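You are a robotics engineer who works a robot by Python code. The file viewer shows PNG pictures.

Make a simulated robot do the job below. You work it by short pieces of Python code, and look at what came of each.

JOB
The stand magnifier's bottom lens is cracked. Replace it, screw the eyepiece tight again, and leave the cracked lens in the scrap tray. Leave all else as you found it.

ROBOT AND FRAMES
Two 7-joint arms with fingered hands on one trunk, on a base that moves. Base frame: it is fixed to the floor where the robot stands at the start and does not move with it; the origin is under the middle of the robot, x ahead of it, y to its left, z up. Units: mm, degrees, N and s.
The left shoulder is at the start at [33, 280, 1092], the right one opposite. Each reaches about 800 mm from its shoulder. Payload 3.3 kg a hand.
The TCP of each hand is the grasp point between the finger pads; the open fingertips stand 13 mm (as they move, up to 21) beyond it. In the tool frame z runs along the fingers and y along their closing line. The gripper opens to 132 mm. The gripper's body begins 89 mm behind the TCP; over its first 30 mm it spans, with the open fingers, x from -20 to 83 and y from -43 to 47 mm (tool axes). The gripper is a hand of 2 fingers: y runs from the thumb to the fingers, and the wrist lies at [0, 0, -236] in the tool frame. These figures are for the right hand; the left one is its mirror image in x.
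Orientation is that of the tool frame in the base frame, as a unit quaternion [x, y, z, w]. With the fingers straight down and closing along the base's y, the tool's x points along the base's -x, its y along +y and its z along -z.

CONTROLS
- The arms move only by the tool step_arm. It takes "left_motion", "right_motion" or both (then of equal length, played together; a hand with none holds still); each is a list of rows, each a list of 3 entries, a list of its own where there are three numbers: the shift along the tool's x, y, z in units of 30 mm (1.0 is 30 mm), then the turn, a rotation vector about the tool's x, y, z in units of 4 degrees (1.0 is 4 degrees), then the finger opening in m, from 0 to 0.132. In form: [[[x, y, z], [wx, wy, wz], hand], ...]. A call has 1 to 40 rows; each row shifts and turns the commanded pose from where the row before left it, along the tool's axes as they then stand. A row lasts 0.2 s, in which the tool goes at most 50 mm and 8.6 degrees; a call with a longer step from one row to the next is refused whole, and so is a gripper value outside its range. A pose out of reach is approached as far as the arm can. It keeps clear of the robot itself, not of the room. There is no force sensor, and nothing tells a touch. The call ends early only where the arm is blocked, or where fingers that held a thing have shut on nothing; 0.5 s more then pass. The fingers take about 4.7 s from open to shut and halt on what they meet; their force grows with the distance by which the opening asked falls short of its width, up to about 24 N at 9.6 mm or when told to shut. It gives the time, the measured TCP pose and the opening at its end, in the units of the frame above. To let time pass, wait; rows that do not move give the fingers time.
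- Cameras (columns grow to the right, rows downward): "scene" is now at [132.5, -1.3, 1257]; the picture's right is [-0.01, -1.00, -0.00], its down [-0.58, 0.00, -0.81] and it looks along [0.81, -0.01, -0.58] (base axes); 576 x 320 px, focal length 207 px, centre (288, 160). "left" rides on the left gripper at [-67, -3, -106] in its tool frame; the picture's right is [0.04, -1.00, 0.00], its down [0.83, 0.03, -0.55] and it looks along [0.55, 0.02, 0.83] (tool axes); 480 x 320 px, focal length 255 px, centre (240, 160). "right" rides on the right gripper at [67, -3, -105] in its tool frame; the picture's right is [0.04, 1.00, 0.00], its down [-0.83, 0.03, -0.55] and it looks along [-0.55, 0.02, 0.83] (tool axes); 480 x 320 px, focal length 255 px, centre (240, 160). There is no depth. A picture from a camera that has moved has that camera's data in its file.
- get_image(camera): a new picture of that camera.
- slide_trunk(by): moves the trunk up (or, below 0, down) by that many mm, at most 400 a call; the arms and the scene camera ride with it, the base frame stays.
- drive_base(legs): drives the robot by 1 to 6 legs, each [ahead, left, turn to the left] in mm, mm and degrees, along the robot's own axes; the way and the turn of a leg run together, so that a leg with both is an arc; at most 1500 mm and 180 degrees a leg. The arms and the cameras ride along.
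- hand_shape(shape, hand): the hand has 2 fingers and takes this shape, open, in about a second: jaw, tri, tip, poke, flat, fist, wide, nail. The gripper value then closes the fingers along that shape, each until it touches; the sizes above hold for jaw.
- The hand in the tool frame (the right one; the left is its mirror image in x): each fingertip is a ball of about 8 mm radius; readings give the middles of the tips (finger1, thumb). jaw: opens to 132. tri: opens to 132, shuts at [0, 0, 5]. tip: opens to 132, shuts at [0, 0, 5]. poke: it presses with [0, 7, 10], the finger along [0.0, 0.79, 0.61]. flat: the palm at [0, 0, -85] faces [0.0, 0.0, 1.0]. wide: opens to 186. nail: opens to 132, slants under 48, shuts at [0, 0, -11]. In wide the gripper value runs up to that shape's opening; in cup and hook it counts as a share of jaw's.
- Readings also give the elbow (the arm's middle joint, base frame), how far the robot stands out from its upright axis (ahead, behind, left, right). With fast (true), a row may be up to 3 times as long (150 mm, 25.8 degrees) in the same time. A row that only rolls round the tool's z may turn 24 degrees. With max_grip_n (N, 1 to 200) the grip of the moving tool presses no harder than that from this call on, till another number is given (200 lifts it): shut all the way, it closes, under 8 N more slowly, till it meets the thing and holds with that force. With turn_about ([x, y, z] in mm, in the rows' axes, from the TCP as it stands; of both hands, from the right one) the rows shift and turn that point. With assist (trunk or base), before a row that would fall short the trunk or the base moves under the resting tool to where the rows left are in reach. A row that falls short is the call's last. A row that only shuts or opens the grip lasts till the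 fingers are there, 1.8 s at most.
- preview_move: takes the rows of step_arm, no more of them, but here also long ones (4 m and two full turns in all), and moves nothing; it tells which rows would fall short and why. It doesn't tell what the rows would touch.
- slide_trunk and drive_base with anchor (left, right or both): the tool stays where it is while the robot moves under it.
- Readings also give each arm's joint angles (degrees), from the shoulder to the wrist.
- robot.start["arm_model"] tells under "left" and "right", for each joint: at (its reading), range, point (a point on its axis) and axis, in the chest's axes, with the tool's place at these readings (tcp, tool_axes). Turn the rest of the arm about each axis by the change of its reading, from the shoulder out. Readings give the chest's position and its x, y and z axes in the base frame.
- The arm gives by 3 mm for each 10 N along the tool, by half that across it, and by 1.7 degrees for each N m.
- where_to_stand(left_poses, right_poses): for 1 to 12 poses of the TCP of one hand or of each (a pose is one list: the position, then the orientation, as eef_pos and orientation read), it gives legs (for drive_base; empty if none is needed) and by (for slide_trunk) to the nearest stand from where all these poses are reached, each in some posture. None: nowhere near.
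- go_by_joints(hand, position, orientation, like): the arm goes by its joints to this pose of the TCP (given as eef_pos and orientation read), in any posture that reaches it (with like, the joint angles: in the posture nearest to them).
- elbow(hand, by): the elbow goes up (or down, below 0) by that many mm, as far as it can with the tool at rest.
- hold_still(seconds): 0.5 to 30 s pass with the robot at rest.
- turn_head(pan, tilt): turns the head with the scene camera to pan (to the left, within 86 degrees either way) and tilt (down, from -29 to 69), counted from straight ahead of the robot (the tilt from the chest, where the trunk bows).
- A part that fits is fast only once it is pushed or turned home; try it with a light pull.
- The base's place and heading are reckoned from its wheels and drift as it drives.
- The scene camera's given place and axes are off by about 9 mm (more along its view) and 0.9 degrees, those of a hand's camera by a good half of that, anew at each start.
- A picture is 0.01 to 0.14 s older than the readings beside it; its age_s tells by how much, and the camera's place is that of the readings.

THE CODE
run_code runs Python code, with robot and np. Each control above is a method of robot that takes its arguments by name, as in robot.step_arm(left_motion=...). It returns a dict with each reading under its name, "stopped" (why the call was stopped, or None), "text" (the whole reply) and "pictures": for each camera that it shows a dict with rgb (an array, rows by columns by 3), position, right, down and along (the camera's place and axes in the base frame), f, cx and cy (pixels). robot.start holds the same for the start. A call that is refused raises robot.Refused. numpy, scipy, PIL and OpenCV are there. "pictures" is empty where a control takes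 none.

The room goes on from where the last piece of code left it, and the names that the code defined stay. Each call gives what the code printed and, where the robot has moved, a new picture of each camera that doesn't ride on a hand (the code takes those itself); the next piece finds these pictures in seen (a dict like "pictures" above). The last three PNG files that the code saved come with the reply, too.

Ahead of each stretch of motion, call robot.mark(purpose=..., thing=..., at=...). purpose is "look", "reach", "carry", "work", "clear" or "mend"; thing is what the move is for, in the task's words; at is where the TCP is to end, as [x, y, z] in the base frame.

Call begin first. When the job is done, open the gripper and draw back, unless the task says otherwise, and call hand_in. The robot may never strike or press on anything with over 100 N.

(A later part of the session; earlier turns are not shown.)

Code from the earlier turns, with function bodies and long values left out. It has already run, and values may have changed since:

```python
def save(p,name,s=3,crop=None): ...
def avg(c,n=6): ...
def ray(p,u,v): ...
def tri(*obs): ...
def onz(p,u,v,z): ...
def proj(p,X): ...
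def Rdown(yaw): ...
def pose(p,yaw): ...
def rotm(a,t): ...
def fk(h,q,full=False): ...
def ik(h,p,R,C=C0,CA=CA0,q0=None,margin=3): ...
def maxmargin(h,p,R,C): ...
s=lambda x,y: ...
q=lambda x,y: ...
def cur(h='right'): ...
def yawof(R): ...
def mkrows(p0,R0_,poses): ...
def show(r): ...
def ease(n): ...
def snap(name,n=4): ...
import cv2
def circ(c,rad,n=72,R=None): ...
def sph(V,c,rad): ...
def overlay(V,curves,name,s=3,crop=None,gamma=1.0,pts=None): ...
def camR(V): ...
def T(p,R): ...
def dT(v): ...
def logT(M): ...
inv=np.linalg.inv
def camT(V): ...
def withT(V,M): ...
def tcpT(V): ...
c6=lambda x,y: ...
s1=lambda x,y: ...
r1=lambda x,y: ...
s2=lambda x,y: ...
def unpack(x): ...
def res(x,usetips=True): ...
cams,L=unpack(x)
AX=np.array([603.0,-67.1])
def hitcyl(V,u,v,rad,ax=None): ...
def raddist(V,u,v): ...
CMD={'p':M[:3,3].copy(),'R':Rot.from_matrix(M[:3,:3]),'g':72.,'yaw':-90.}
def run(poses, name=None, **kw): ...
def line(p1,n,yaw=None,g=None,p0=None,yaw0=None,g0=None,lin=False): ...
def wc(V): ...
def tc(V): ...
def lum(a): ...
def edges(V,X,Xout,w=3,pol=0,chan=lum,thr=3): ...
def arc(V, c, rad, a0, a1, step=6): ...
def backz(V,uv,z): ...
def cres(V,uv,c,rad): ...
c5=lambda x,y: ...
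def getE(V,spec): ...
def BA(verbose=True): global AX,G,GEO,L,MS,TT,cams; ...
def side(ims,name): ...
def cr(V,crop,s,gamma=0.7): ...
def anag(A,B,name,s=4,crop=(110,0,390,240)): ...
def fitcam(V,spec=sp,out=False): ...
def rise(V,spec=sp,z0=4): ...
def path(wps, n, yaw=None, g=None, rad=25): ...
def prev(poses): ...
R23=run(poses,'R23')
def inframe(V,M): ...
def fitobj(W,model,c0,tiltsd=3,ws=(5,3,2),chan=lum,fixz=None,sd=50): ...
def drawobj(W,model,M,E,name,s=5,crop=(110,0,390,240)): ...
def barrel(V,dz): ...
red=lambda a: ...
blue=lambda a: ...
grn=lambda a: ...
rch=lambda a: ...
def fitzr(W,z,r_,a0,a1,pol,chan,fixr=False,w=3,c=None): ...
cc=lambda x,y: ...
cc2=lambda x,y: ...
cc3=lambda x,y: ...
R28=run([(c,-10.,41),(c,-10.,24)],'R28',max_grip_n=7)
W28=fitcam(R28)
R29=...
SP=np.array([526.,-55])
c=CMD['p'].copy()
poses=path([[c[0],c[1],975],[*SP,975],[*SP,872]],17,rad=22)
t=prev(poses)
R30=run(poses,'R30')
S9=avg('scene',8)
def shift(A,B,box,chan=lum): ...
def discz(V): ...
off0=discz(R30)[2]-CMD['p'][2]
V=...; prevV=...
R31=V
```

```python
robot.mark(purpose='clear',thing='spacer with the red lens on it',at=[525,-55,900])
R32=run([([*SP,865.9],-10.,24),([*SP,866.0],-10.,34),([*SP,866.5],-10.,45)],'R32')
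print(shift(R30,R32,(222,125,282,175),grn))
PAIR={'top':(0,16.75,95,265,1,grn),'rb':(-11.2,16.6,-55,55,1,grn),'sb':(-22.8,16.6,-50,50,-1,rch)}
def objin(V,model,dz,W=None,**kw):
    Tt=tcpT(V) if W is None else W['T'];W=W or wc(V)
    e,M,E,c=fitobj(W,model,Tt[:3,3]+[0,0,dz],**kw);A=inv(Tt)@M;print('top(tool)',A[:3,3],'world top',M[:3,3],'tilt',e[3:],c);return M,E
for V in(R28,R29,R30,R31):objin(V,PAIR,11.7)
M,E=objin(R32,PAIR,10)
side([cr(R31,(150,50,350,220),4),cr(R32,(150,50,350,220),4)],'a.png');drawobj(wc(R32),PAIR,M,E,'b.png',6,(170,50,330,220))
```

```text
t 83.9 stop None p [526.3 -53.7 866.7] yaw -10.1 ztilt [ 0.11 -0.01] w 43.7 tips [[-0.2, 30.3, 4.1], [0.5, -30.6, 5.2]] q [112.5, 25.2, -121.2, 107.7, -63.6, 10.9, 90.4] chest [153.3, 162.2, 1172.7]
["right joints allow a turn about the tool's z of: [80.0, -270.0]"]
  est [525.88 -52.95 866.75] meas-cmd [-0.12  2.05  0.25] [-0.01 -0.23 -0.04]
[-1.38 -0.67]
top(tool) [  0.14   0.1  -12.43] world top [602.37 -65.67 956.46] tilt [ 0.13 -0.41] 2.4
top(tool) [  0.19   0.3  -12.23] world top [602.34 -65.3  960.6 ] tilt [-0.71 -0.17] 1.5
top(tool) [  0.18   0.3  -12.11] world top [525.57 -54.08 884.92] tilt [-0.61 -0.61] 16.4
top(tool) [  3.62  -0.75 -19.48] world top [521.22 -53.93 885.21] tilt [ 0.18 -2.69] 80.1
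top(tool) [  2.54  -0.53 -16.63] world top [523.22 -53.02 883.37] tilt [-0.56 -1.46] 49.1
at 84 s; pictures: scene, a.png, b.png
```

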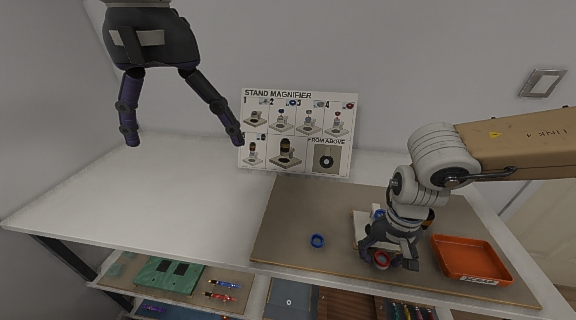

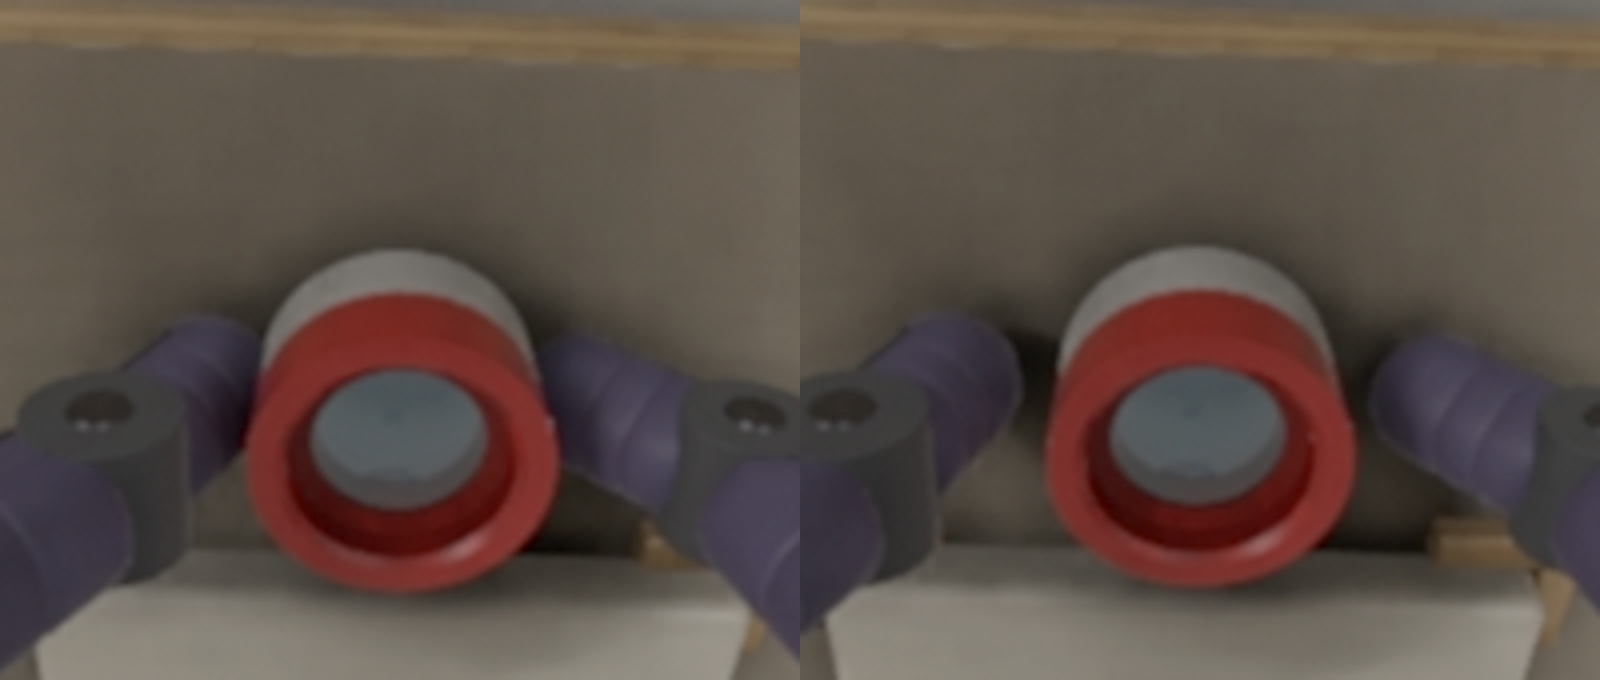

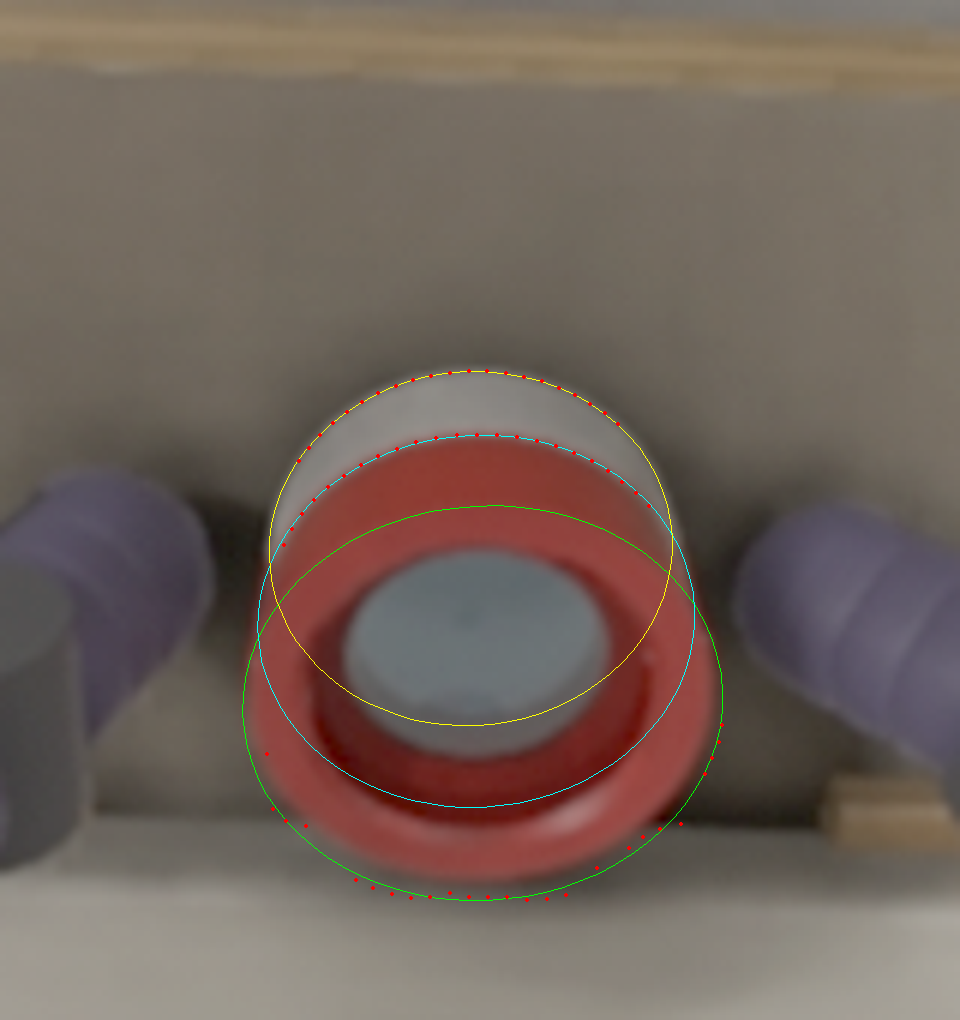

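```python
PAIR={'top':(0,16.75,95,265,-1,red),'rb':(-11.2,16.6,-55,55,1,grn),'sb':(-22.8,16.6,-50,50,-1,rch)}
for V in(R28,R29,R30,R31,R32):objin(V,PAIR,11.7)
robot.mark(purpose='reach',thing='cracked bottom lens',at=[602.8,-66.3,935.5])
R33=run(path([[*SP,972],[604,-66.9,972],[604,-66.9,952]],11,g=44,rad=22),'R33');W33=fitcam(R33);print(W33['T'][:3,3])
a,e1=fitzr(W33,934,16.7,95,265,1,rch,w=4);print('blue top',a)
z3,e4=fitzr(W33,925,16.6,-45,45,1,rch,True,w=2);print(z3)
overlay(W33,[circ([*AX,a[0]],a[1])],'a.png',10,(195,50,305,165),0.7,np.vstack([e1,e4]))
S10=avg('scene',8);cr(S10,(345,195,425,285),10).save('b.png')
```

```text
top(tool) [  0.26   0.06 -12.7 ] world top [602.24 -65.69 956.73] tilt [ 0.17 -0.43] 3.3
top(tool) [  0.3    0.27 -12.48] world top [602.23 -65.3  960.85] tilt [-0.71 -0.15] 2.1
top(tool) [  0.46   0.3  -12.75] world top [525.29 -54.03 885.56] tilt [-0.2  -0.47] 15.0
top(tool) [  0.59  -0.28 -13.35] world top [524.32 -54.01 879.1 ] tilt [ 0.08 -0.63] 8.7
top(tool) [  0.47  -0.42 -12.38] world top [525.29 -53.28 879.13] tilt [ 0.23 -0.31] 5.4
t 86.6 stop None p [600.5 -64.6 954.1] yaw -10.1 ztilt [ 0.11 -0.01] w 44.1 tips [[-0.2, 30.3, 4.1], [0.5, -30.6, 5.2]] q [121.7, 18.5, -124.4, 83.9, -69.0, 30.1, 72.8] chest [153.4, 162.3, 1172.5]
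["right joints allow a turn about the tool's z of: [100.0, -250.0]"]
  est [600.48 -65.12 953.38] meas-cmd [-3.52  1.78  1.38] [-0.07 -0.2  -0.02]
[601.04 -66.18 953.34]
blue top [934.82  16.66]
[923.99  16.6 ]
at 87 s; pictures: scene, a.png, b.png
```

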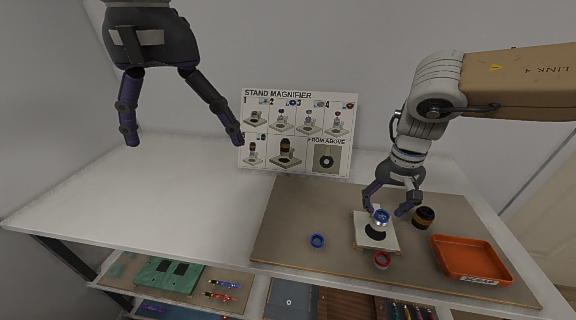

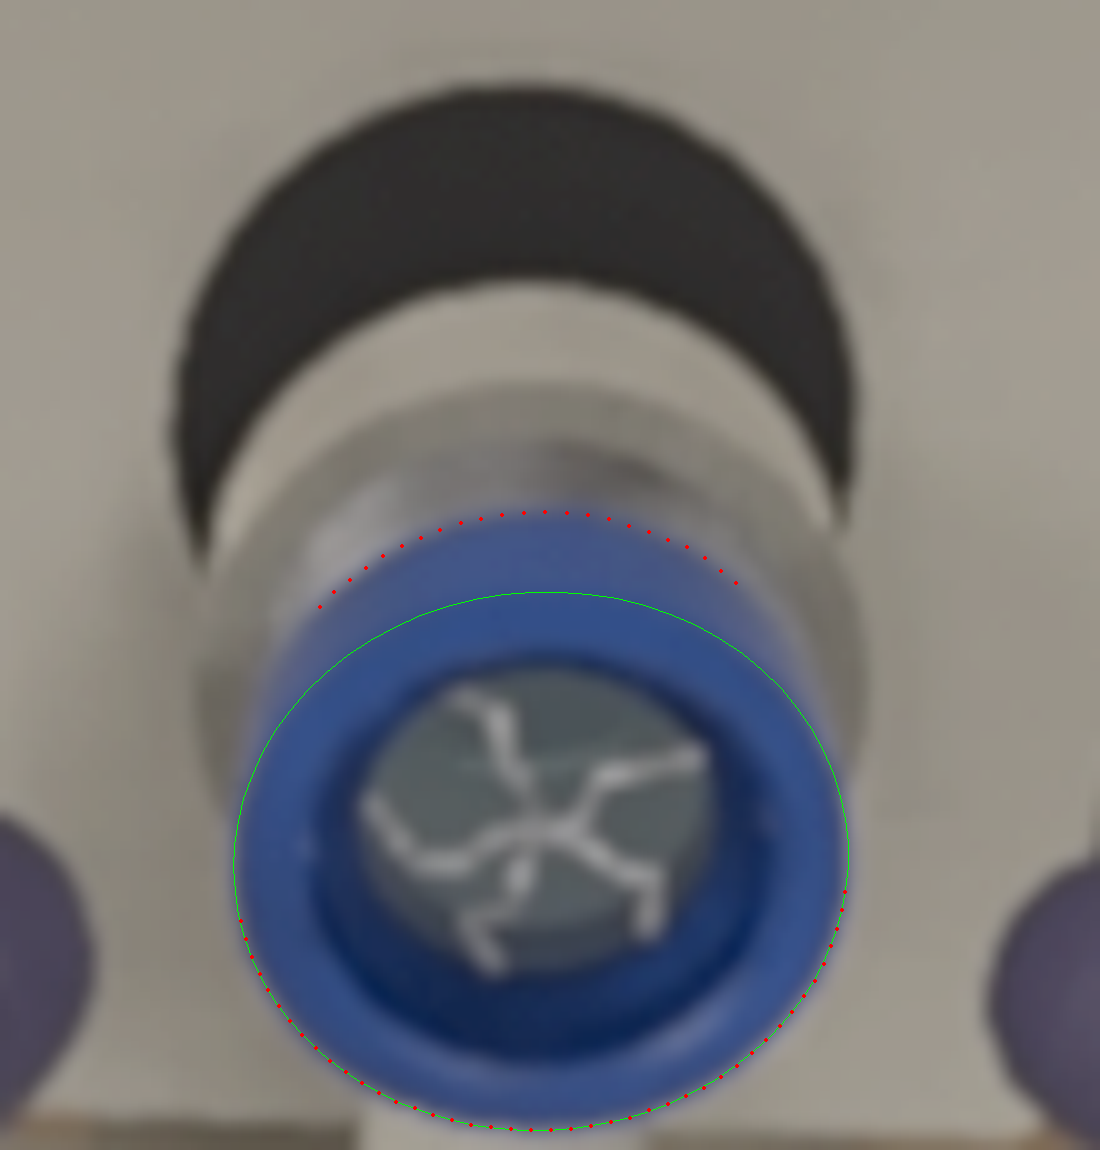

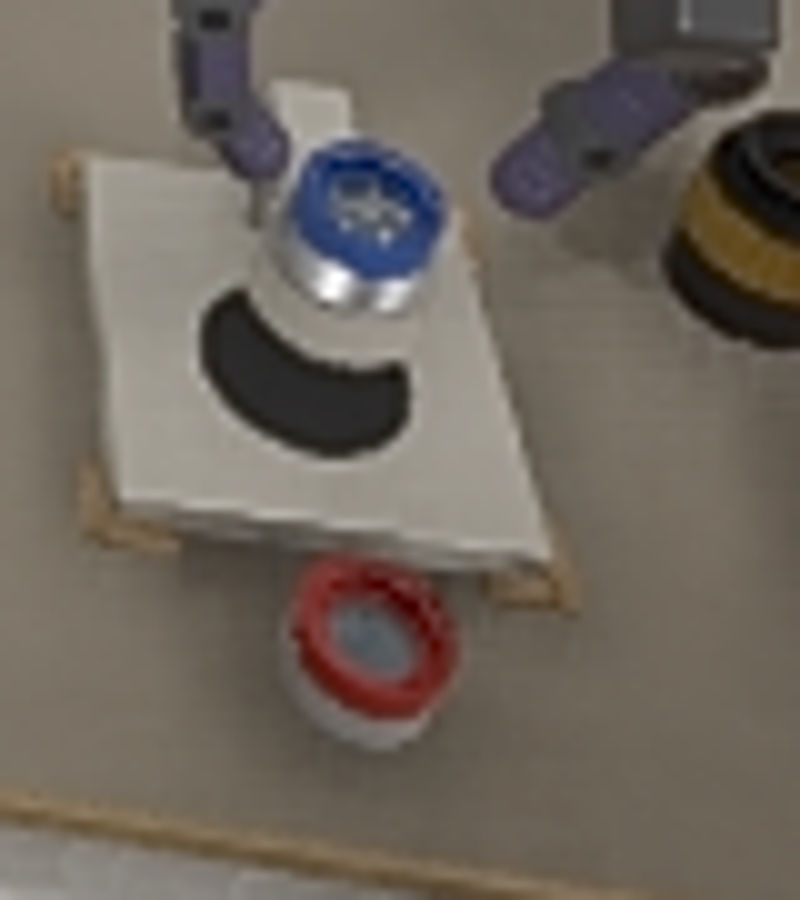

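```python
R34=run(line([604.6,-66.9,935],4,g=42),'R34');W=fitcam(R34);print(W['T'][:3,3])
d=np.r_[AX,935]-W['T'][:3,3];print(d);assert np.abs(d).max()<3
c=CMD['p']+d
R35=run([(c,-10.,39),(c,-10.,24)],'R35',max_grip_n=7);W35=fitcam(R35);print(W35['T'][:3,3])
BLUE={'top':(0,16.66,95,265,-1,blue),'bb':(-10.6,16.6,-55,55,-1,blue)}
for V in (R33,R34,R35):
    W=fitcam(V);M,E=objin(V,BLUE,934.8-W['T'][2,3],W,tiltsd=1)
drawobj(W35,BLUE,M,E,'a.png',7,(165,50,335,200))
```

```text
t 87.7 stop None p [601.5 -66.9 936.5] yaw -10.1 ztilt [ 0.11 -0.01] w 42.1 tips [[0.3, 29.5, 5.2], [-0.6, -30.1, 5.4]] q [119.4, 18.7, -124.6, 83.7, -67.7, 28.1, 73.1] chest [153.5, 162.2, 1172.5]
["right joints allow a turn about the tool's z of: [100.0, -250.0]"]
  est [601.69 -66.6  936.15] meas-cmd [-2.91  0.3   1.15] [-0.03 -0.18 -0.01]
[602.95 -66.87 935.72]
[-0.14  0.62 -0.72]
t 89.0 stop None p [604.4 -66.  934.6] yaw -10.2 ztilt [ 0.11 -0.01] w 30.8 tips [[0.6, 21.7, 4.8], [0.2, -24.1, 3.7]] q [119.2, 18.4, -124.6, 83.4, -67.7, 28.1, 73.0] chest [153.5, 162.3, 1172.5]
["right joints allow a turn about the tool's z of: [100.0, -250.0]"]
  est [603.93 -66.13 934.8 ] meas-cmd [-0.54  0.15  0.51] [-0.05 -0.18 -0.1 ]
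[603.99 -66.08 934.58]
top(tool) [-1.53  0.29 18.5 ] world top [602.68 -66.19 934.85] tilt [ 0.   -0.33] 4.4
top(tool) [0.53 0.61 0.87] world top [602.54 -66.18 934.84] tilt [-0.02 -0.83] 5.0
top(tool) [ 1.19 -0.39  0.17] world top [602.75 -66.26 934.41] tilt [-0.67 -0.63] 6.5
at 89 s; pictures: scene, a.png
```

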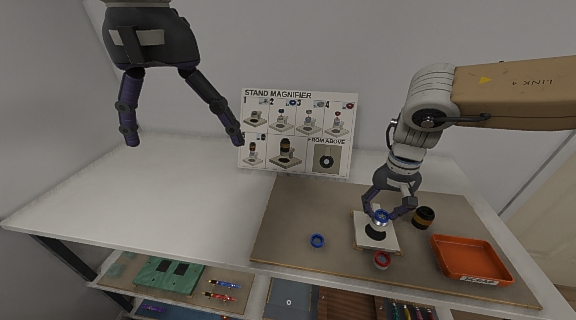

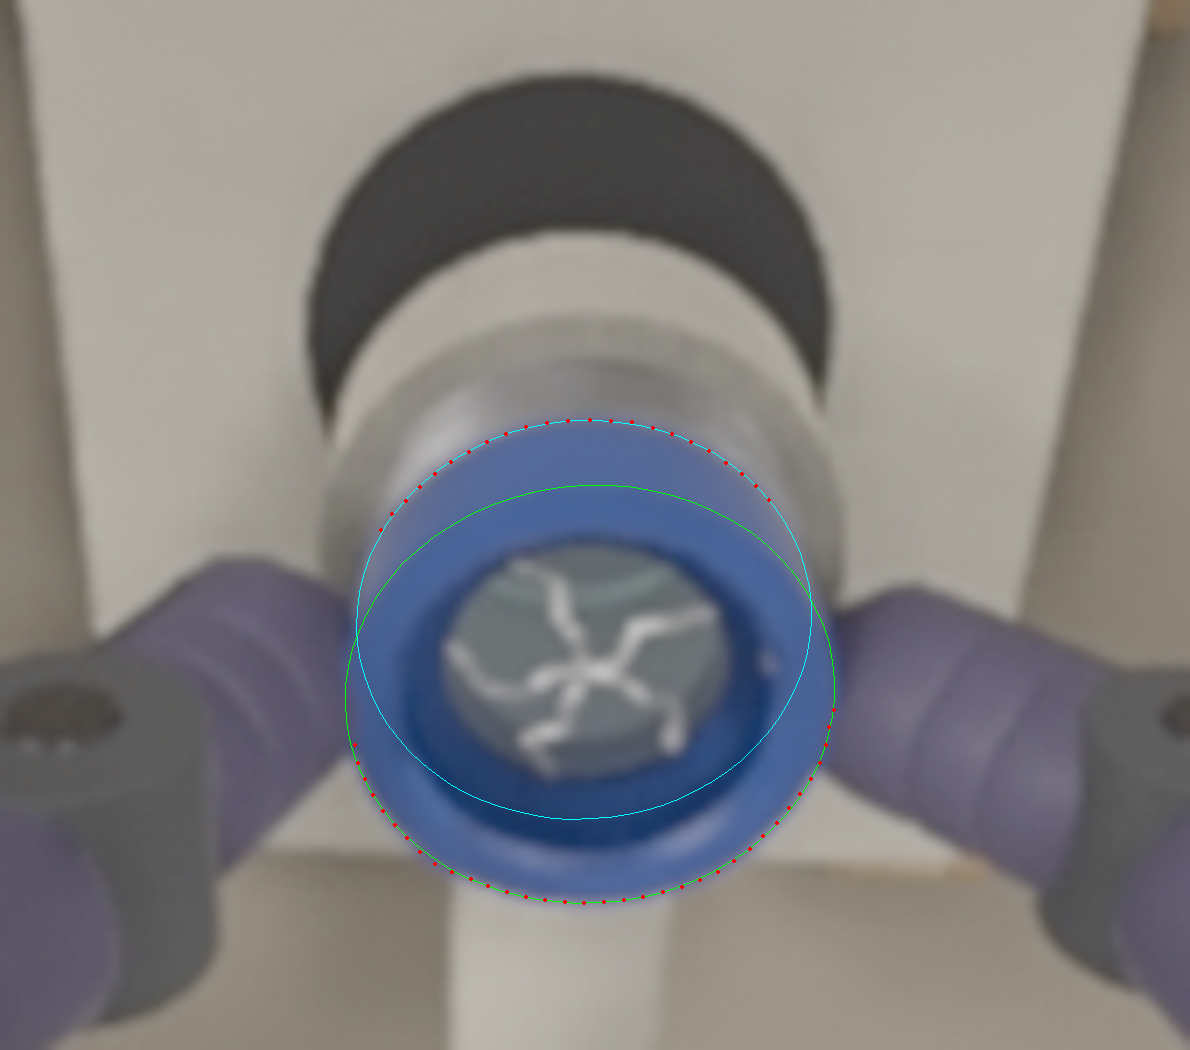

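```python
print(tri((cams['R1'],442/3,350/3),(cams['R2'],706/3,565/3),(wc(R23),100+565/3,113/3)))
cs=[onz(cams['R1'],u/3,v/3,876) for u,v in[(122,85),(452,150),(440,356),(163,303)]];print(np.array(cs));TR=np.mean(cs,0)[:2];print(TR)
assert np.linalg.norm(TR-[525,-258])<20
robot.mark(purpose='carry',thing='cracked lens',at=[float(TR[0]),float(TR[1]),869])
c=CMD['p'].copy()
R36=run(line(c+[0,0,16],4),'R36');objin(R36,BLUE,0,tiltsd=2)
assert R36['w']>28
poses=path([[c[0],c[1],968],[*TR,950],[*TR,877]],15,rad=40);t=prev(poses);assert 'every row' in t,t
R37=run(poses,'R37');S11=avg('scene',8)
side([cr(R36,(170,40,330,200),4),cr(R37,(80,0,400,260),3)],'a.png');cr(S11,(345,195,425,285),10).save('b.png')
```

```text
(array([ 588.19, -201.77,  873.23]), [2.4, 1.3, 1.4])
[[ 473.62 -312.06  876.  ]
 [ 492.68 -179.42  876.  ]
 [ 590.75 -199.88  876.  ]
 [ 568.73 -328.95  876.  ]]
[ 531.45 -255.08]
t 90.1 stop None p [603.6 -66.2 950.3] yaw -10.2 ztilt [ 0.23 -0.02] w 30.7 tips [[0.6, 21.7, 4.8], [0.2, -24.1, 3.7]] q [120.9, 18.2, -124.2, 82.8, -69.1, 29.8, 72.3] chest [153.4, 162.3, 1172.5]
["right joints allow a turn about the tool's z of: [100.0, -250.0]"]
  est [603.74 -65.52 950.96] meas-cmd [-0.72  0.76  0.68] [-0.03 -0.3  -0.09]
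top(tool) [ 2.26 -0.64 -0.82] world top [601.4  -65.75 951.77] tilt [ 0.31 -2.04] 12.0
t 93.7 stop None p [ 529.7 -254.8  875.6] yaw -10.0 ztilt [0. 0.] w 30.7 tips [[0.6, 21.7, 4.8], [0.2, -24.1, 3.7]] q [119.5, 53.3, -130.6, 99.8, -69.7, 12.7, 53.3] chest [152.1, 161.9, 1171.7]
["right joints allow a turn about the tool's z of: [120.0, -230.0]"]
  est [ 529.08 -254.03  875.73] meas-cmd [-2.37  1.05 -1.27] [-0.01  0.02  0.09]
at 94 s; pictures: scene, a.png, b.png
```

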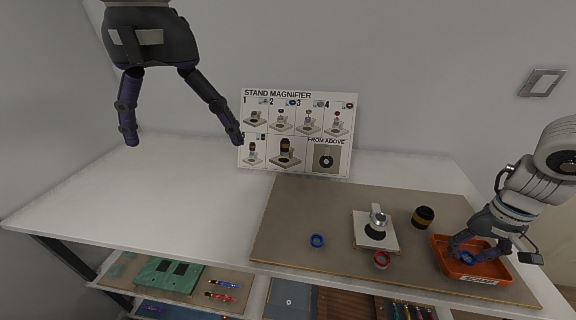

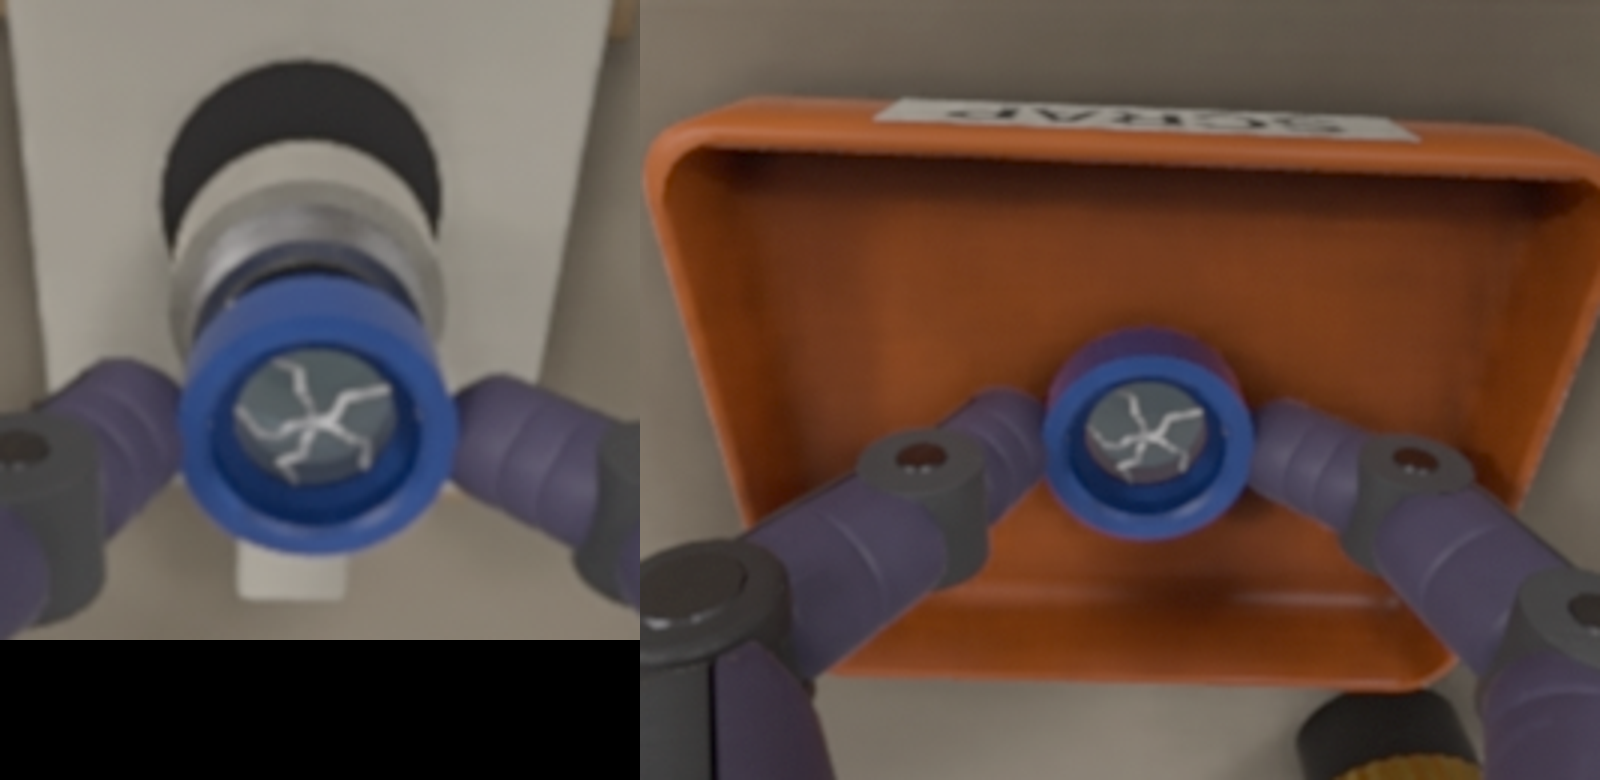

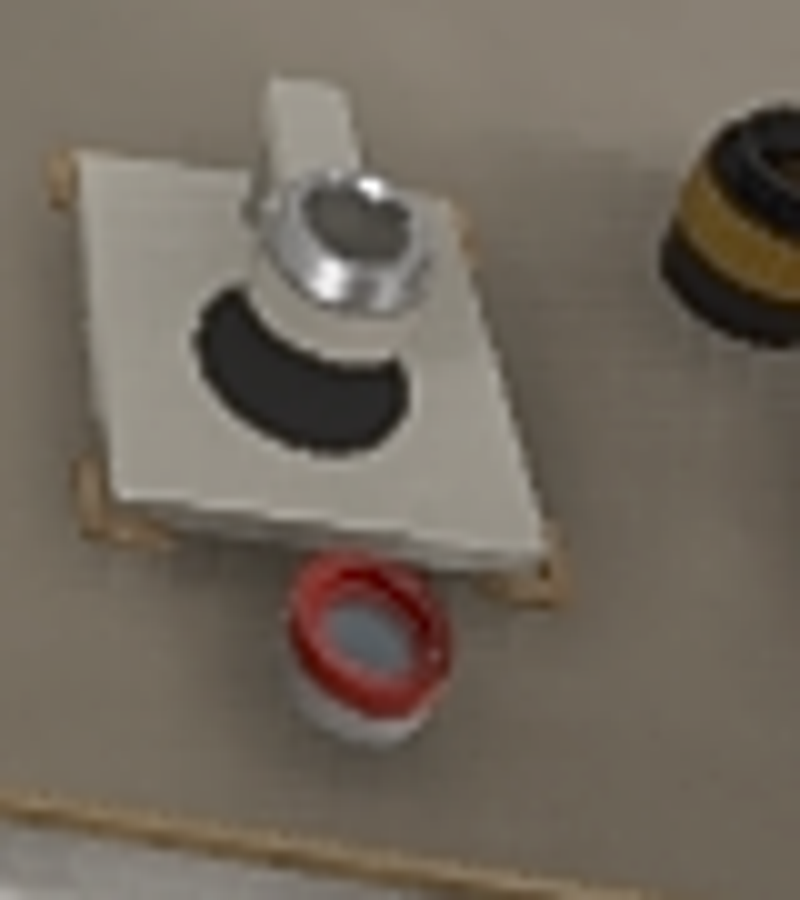

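```python
prevV=R37
for z,n in((871,3),(869.3,1),(867.8,1)):
    V=run(line([*TR,z],n));s_=shift(R37,V,(222,122,280,172),grn);b=shift(prevV,V,(285,215,360,250));print('inhand',s_,'bg',b)
    prevV=V
    if abs(s_[1])>0.3 or abs(s_[0])>0.4 or (n==1 and b[1]<1.0): break
R38=V
```

```text
t 94.6 stop None p [ 530.  -253.4  870.3] yaw -10.0 ztilt [0. 0.] w 31.1 tips [[0.6, 21.7, 4.8], [0.2, -24.1, 3.7]] q [118.6, 53.1, -130.6, 99.3, -69.0, 12.3, 53.2] chest [151.8, 162.2, 1171.7]
["right joints allow a turn about the tool's z of: [120.0, -230.0]"]
  est [ 530.56 -253.52  870.62] meas-cmd [-0.88  1.56 -0.38] [-0.02 -0.06 -0.02]
inhand [-0.29  0.93] bg [1.33 5.22]
at 95 s; pictures: scene
```

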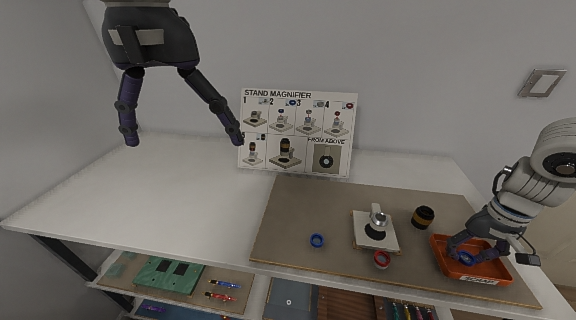

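```python
robot.mark(purpose='clear',thing='cracked lens',at=[float(TR[0]),float(TR[1]),900])
R39=run([([*TR,871],-10.,36),([*TR,871.5],-10.,43)],'R39')
print(shift(R38,R39,(222,122,280,172),grn))
NEW=np.array([579.,89.])
robot.mark(purpose='reach',thing='new bottom lens',at=[579,89,867])
poses=path([[*TR,950],[535,-55,950],[580,88.3,950],[580,88.3,890]],17,g=45,rad=40);poses+=[poses[-1]];t=prev(poses);assert 'every row' in t,t
R40=run(poses,'R40')
M,E=objin(R40,BLUE,-23.5,tiltsd=0.5,ws=(8,5,3,2))
drawobj(wc(R40),BLUE,M,E,'a.png',8,(175,60,325,190));side([cr(R38,(150,50,350,220),3),cr(R39,(150,50,350,220),3)],'b.png')
side([cr(R33,(210,90,290,170),10),cr(R40,(210,85,290,165),10)],'c.png')
```

```text
t 95.9 stop None p [ 529.1 -254.5  869.4] yaw -10.0 ztilt [0.01 0.11] w 44.6 tips [[0.4, 31.1, 4.7], [0.4, -30.6, 4.2]] q [118.7, 53.4, -130.6, 99.6, -69.1, 12.2, 53.2] chest [152.0, 161.9, 1171.7]
["right joints allow a turn about the tool's z of: [120.0, -230.0]"]
  est [ 529.85 -254.4   869.58] meas-cmd [-1.59  0.68 -1.92] [ 0.08 -0.04 -0.03]
[0.71 1.03]
t 100.3 stop None p [580.7  87.3 889.9] yaw -10.0 ztilt [0. 0.] w 44.4 tips [[-0.4, 29.6, 4.9], [-0.1, -30.8, 4.4]] q [110.4, -3.9, -118.8, 73.1, -66.1, 26.1, 88.2] chest [153.5, 164.0, 1172.6]
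["right joints allow a turn about the tool's z of: [90.0, -280.0]"]
  est [581.02  87.15 890.07] meas-cmd [ 1.02 -1.15  0.07] [-0.06 -0.01  0.01]
top(tool) [ 2.78  2.13 20.38] world top [578.66  89.7  869.68] tilt [0.14 0.02] 4.7
at 100 s; pictures: scene, a.png, b.png, c.png
```

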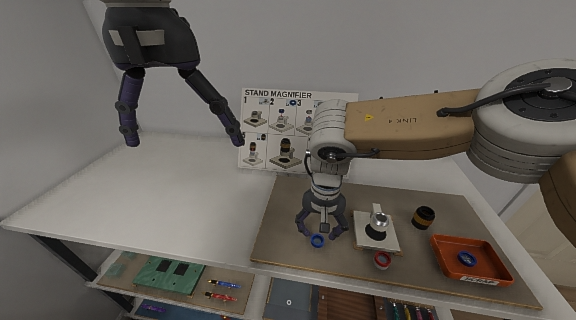

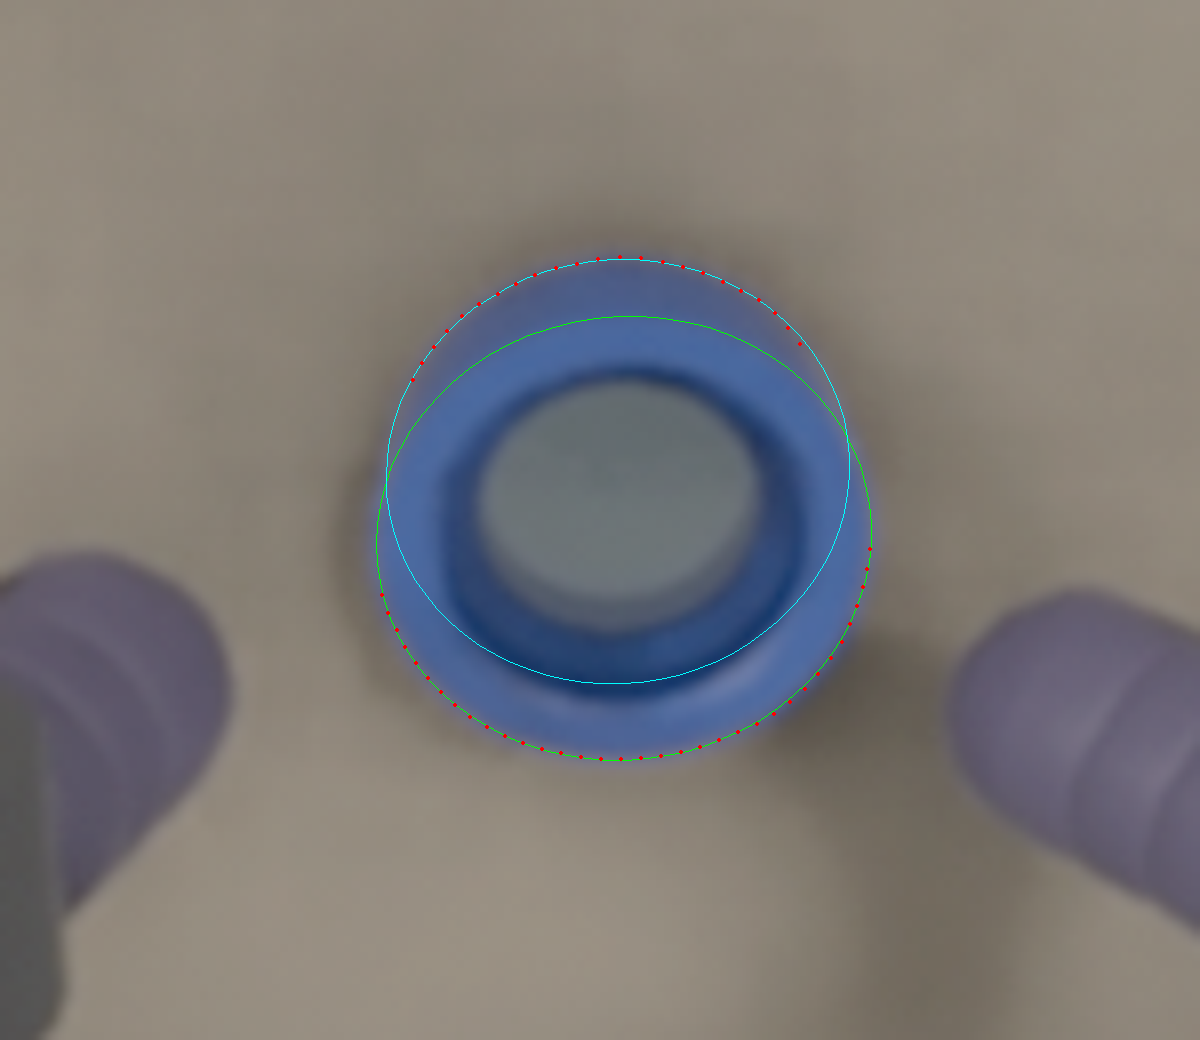

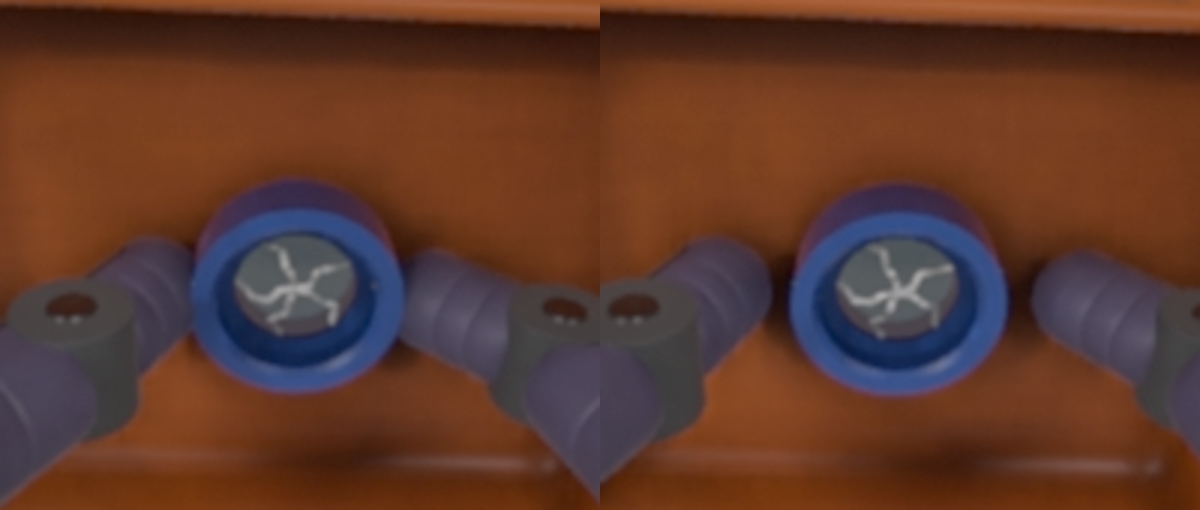

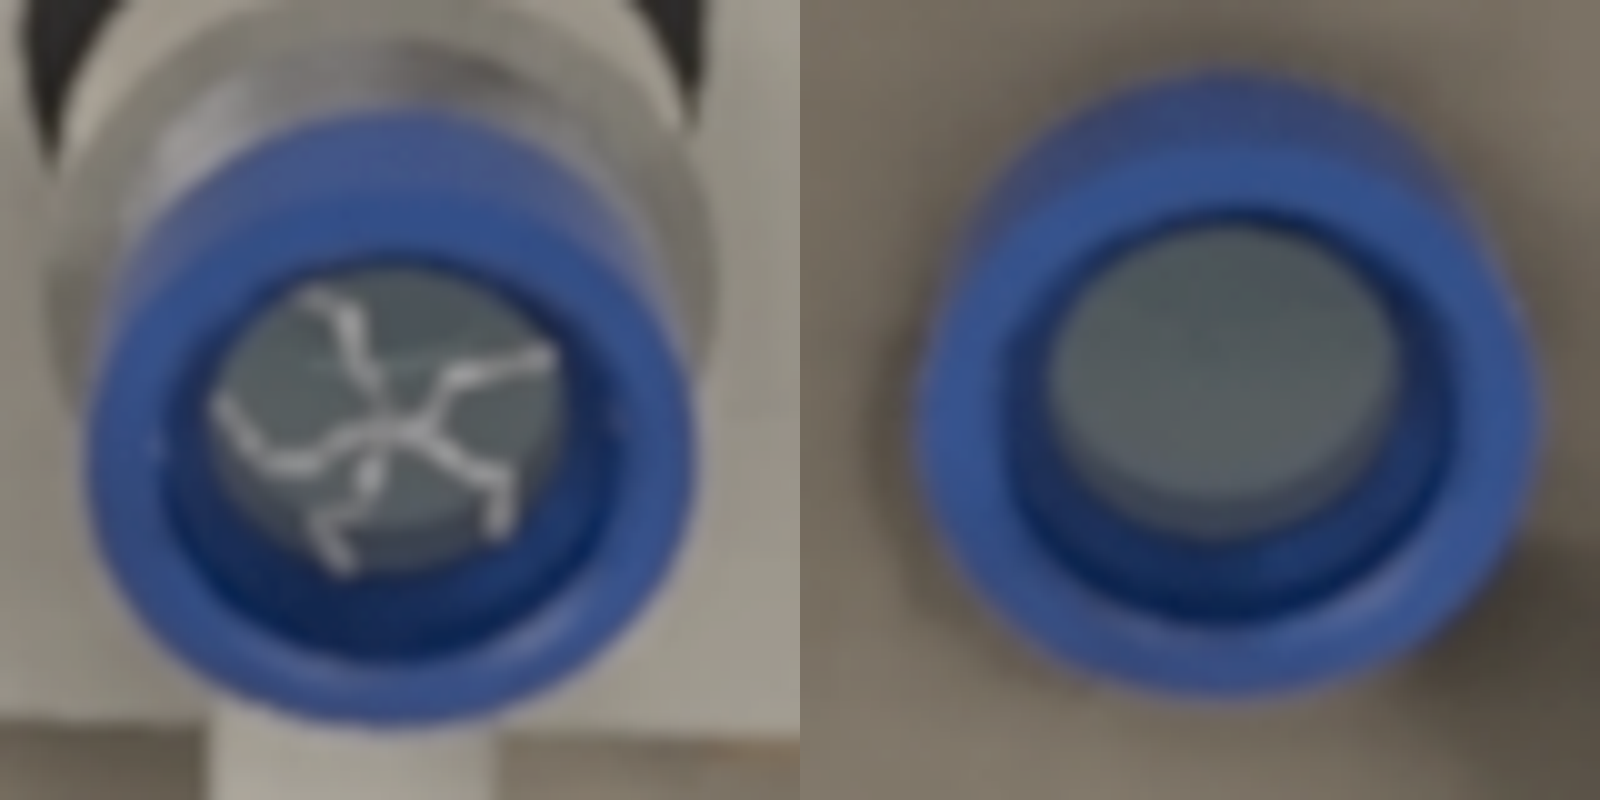

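```python
poses=line([578.9,90.2,868.0],5,g=42);poses+=[poses[-1]]
R41=run(poses,'R41')
M,E=objin(R41,BLUE,0,tiltsd=0.3)
objin(R41,BLUE,867.6-tcpT(R41)[2,3],tiltsd=0.3,fixz=0.1)
side([cr(R34,(160,80,340,200),4),cr(R41,(160,80,340,200),4)],'a.png');anag(R34,R41,'b.png',7,(160,80,340,200))
```

```text
t 101.7 stop None p [577.1  91.7 867.2] yaw -10.0 ztilt [-0.01 -0.11] w 42.7 tips [[-0.8, 29.1, 4.7], [-0.1, -29.6, 4.2]] q [107.5, -4.5, -119.3, 72.6, -65.0, 23.6, 88.8] chest [153.5, 164.0, 1172.6]
["right joints allow a turn about the tool's z of: [90.0, -280.0]"]
  est [577.28  91.03 867.99] meas-cmd [-1.62  0.83 -0.01] [-0.09 -0.07 -0.  ]
top(tool) [-0.4  -0.71 -0.97] world top [577.55  90.26 868.96] tilt [ 0.05 -0.06] 2.4
top(tool) [-0.55 -0.7  -0.67] world top [577.71  90.24 868.65] tilt [ 0.03 -0.31] 13.6
at 102 s; pictures: scene, a.png, b.png
```

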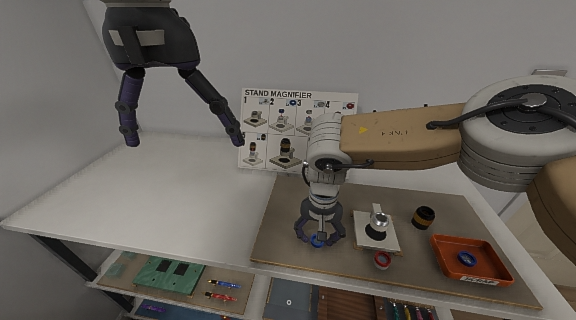

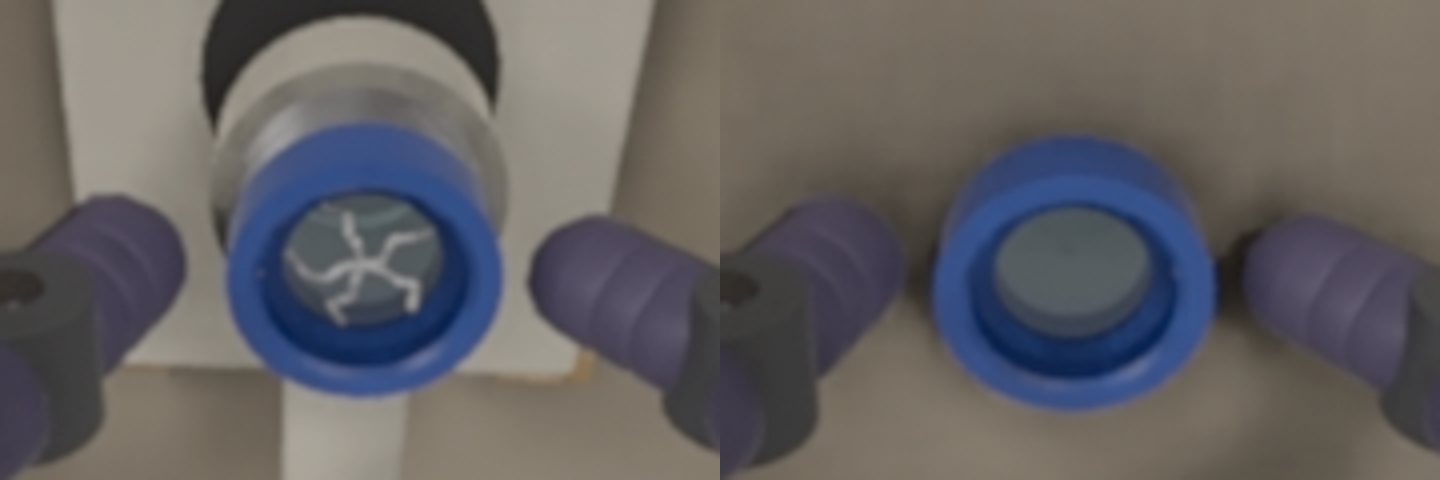

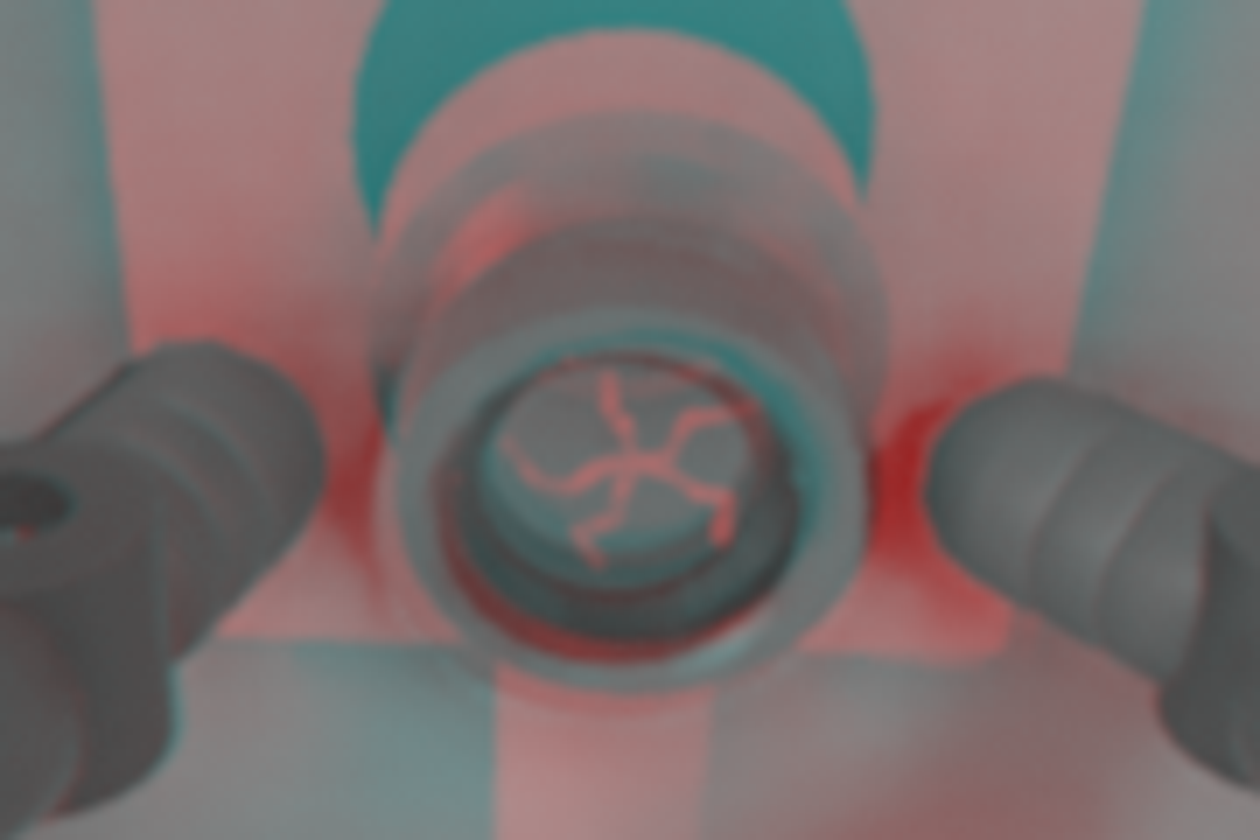

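```python
c=CMD['p']+[0.2,-0.4,0.3]
R42=run([(c,-10.,39),(c,-10.,24)],'R42',max_grip_n=7);objin(R42,BLUE,0,tiltsd=1)
assert 28<R42['w']<35
robot.mark(purpose='carry',thing='new bottom lens',at=[602.8,-66.3,934.6])
poses=path([[c[0],c[1],962],[604,-66.8,962],[604,-66.8,944]],16,rad=35);poses+=[poses[-1]]*2;t=prev(poses);assert 'every row' in t,t
R43=run(poses,'R43');W43=fitcam(R43);print(W43['T'][:3,3]);M,E=objin(R43,BLUE,0,W43,tiltsd=1)
drawobj(W43,BLUE,M,E,'a.png',7,(165,50,335,200));print(shift(R42,R43,(222,122,280,172),grn))
```

```text
t 102.9 stop None p [577.5  91.2 867.3] yaw -10.0 ztilt [-0.01 -0.11] w 30.9 tips [[0.4, 21.3, 4.8], [0.6, -24.9, 5.0]] q [107.5, -4.5, -119.4, 72.6, -64.9, 23.6, 88.7] chest [153.4, 164.0, 1172.6]
["right joints allow a turn about the tool's z of: [90.0, -280.0]"]
  est [577.69  90.54 868.04] meas-cmd [-1.41  0.74 -0.26] [-0.08 -0.07 -0.  ]
top(tool) [-0.7  -0.98 -0.91] world top [578.21  89.46 868.96] tilt [0.35 0.34] 2.2
t 107.5 stop None p [602.3 -67.1 944.8] yaw -10.0 ztilt [0. 0.] w 30.4 tips [[0.4, 21.3, 4.8], [0.2, -22.8, 4.2]] q [120.3, 18.3, -124.6, 83.2, -68.4, 29.4, 72.6] chest [153.6, 162.6, 1172.9]
["right joints allow a turn about the tool's z of: [100.0, -250.0]"]
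  est [602.25 -66.67 944.45] meas-cmd [-1.75  0.13  0.45] [-0.01 -0.   -0.  ]
[602.98 -66.55 944.31]
top(tool) [-0.84 -1.04 -0.4 ] world top [603.62 -67.72 944.71] tilt [-0.01 -0.27] 11.5
[-0.32  0.28]
at 108 s; pictures: scene, a.png
```

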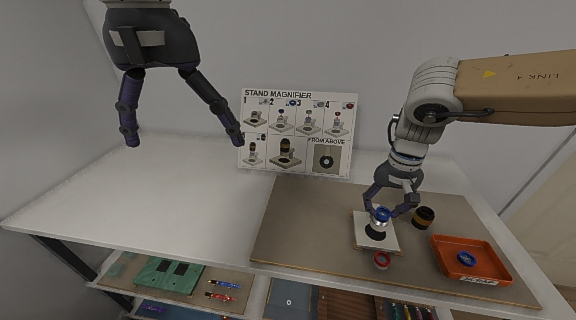

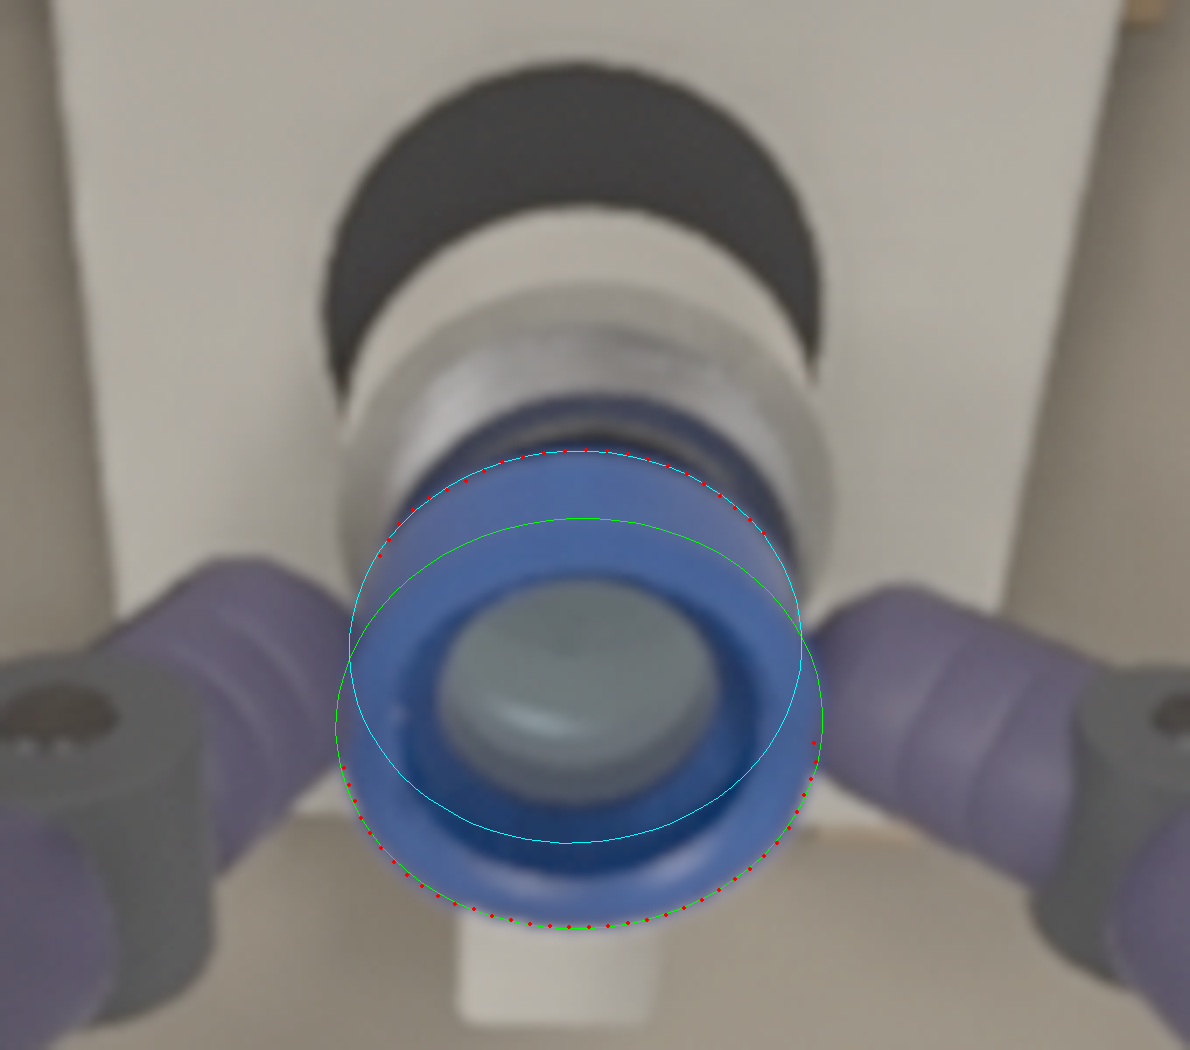

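```python
c=CMD['p']+[-0.9,1.4,-4.5]
R44=run(line(c,2)+[(c,-10.,24)],'R44');W44=fitcam(R44);print(W44['T'][:3,3]);M,E=objin(R44,BLUE,0,W44,tiltsd=1)
drawobj(W44,BLUE,M,E,'a.png',7,(165,50,335,200));print(shift(R43,R44,(222,122,280,172),grn))
```

```text
t 108.2 stop None p [601.6 -65.2 940.9] yaw -10.0 ztilt [0. 0.] w 30.4 tips [[0.4, 21.3, 4.8], [0.2, -22.8, 4.2]] q [119.7, 18.4, -124.4, 83.7, -68.1, 28.6, 73.1] chest [153.6, 162.6, 1172.9]
["right joints allow a turn about the tool's z of: [100.0, -250.0]"]
  est [601.58 -64.9  940.43] meas-cmd [-1.52  0.5   0.93] [-0.07 -0.01  0.04]
[601.82 -65.03 939.46]
top(tool) [-0.74 -1.03 -0.26] world top [602.37 -66.17 939.73] tilt [-0.1  -1.22] 10.3
[-0.29  0.19]
at 108 s; pictures: scene, a.png
```

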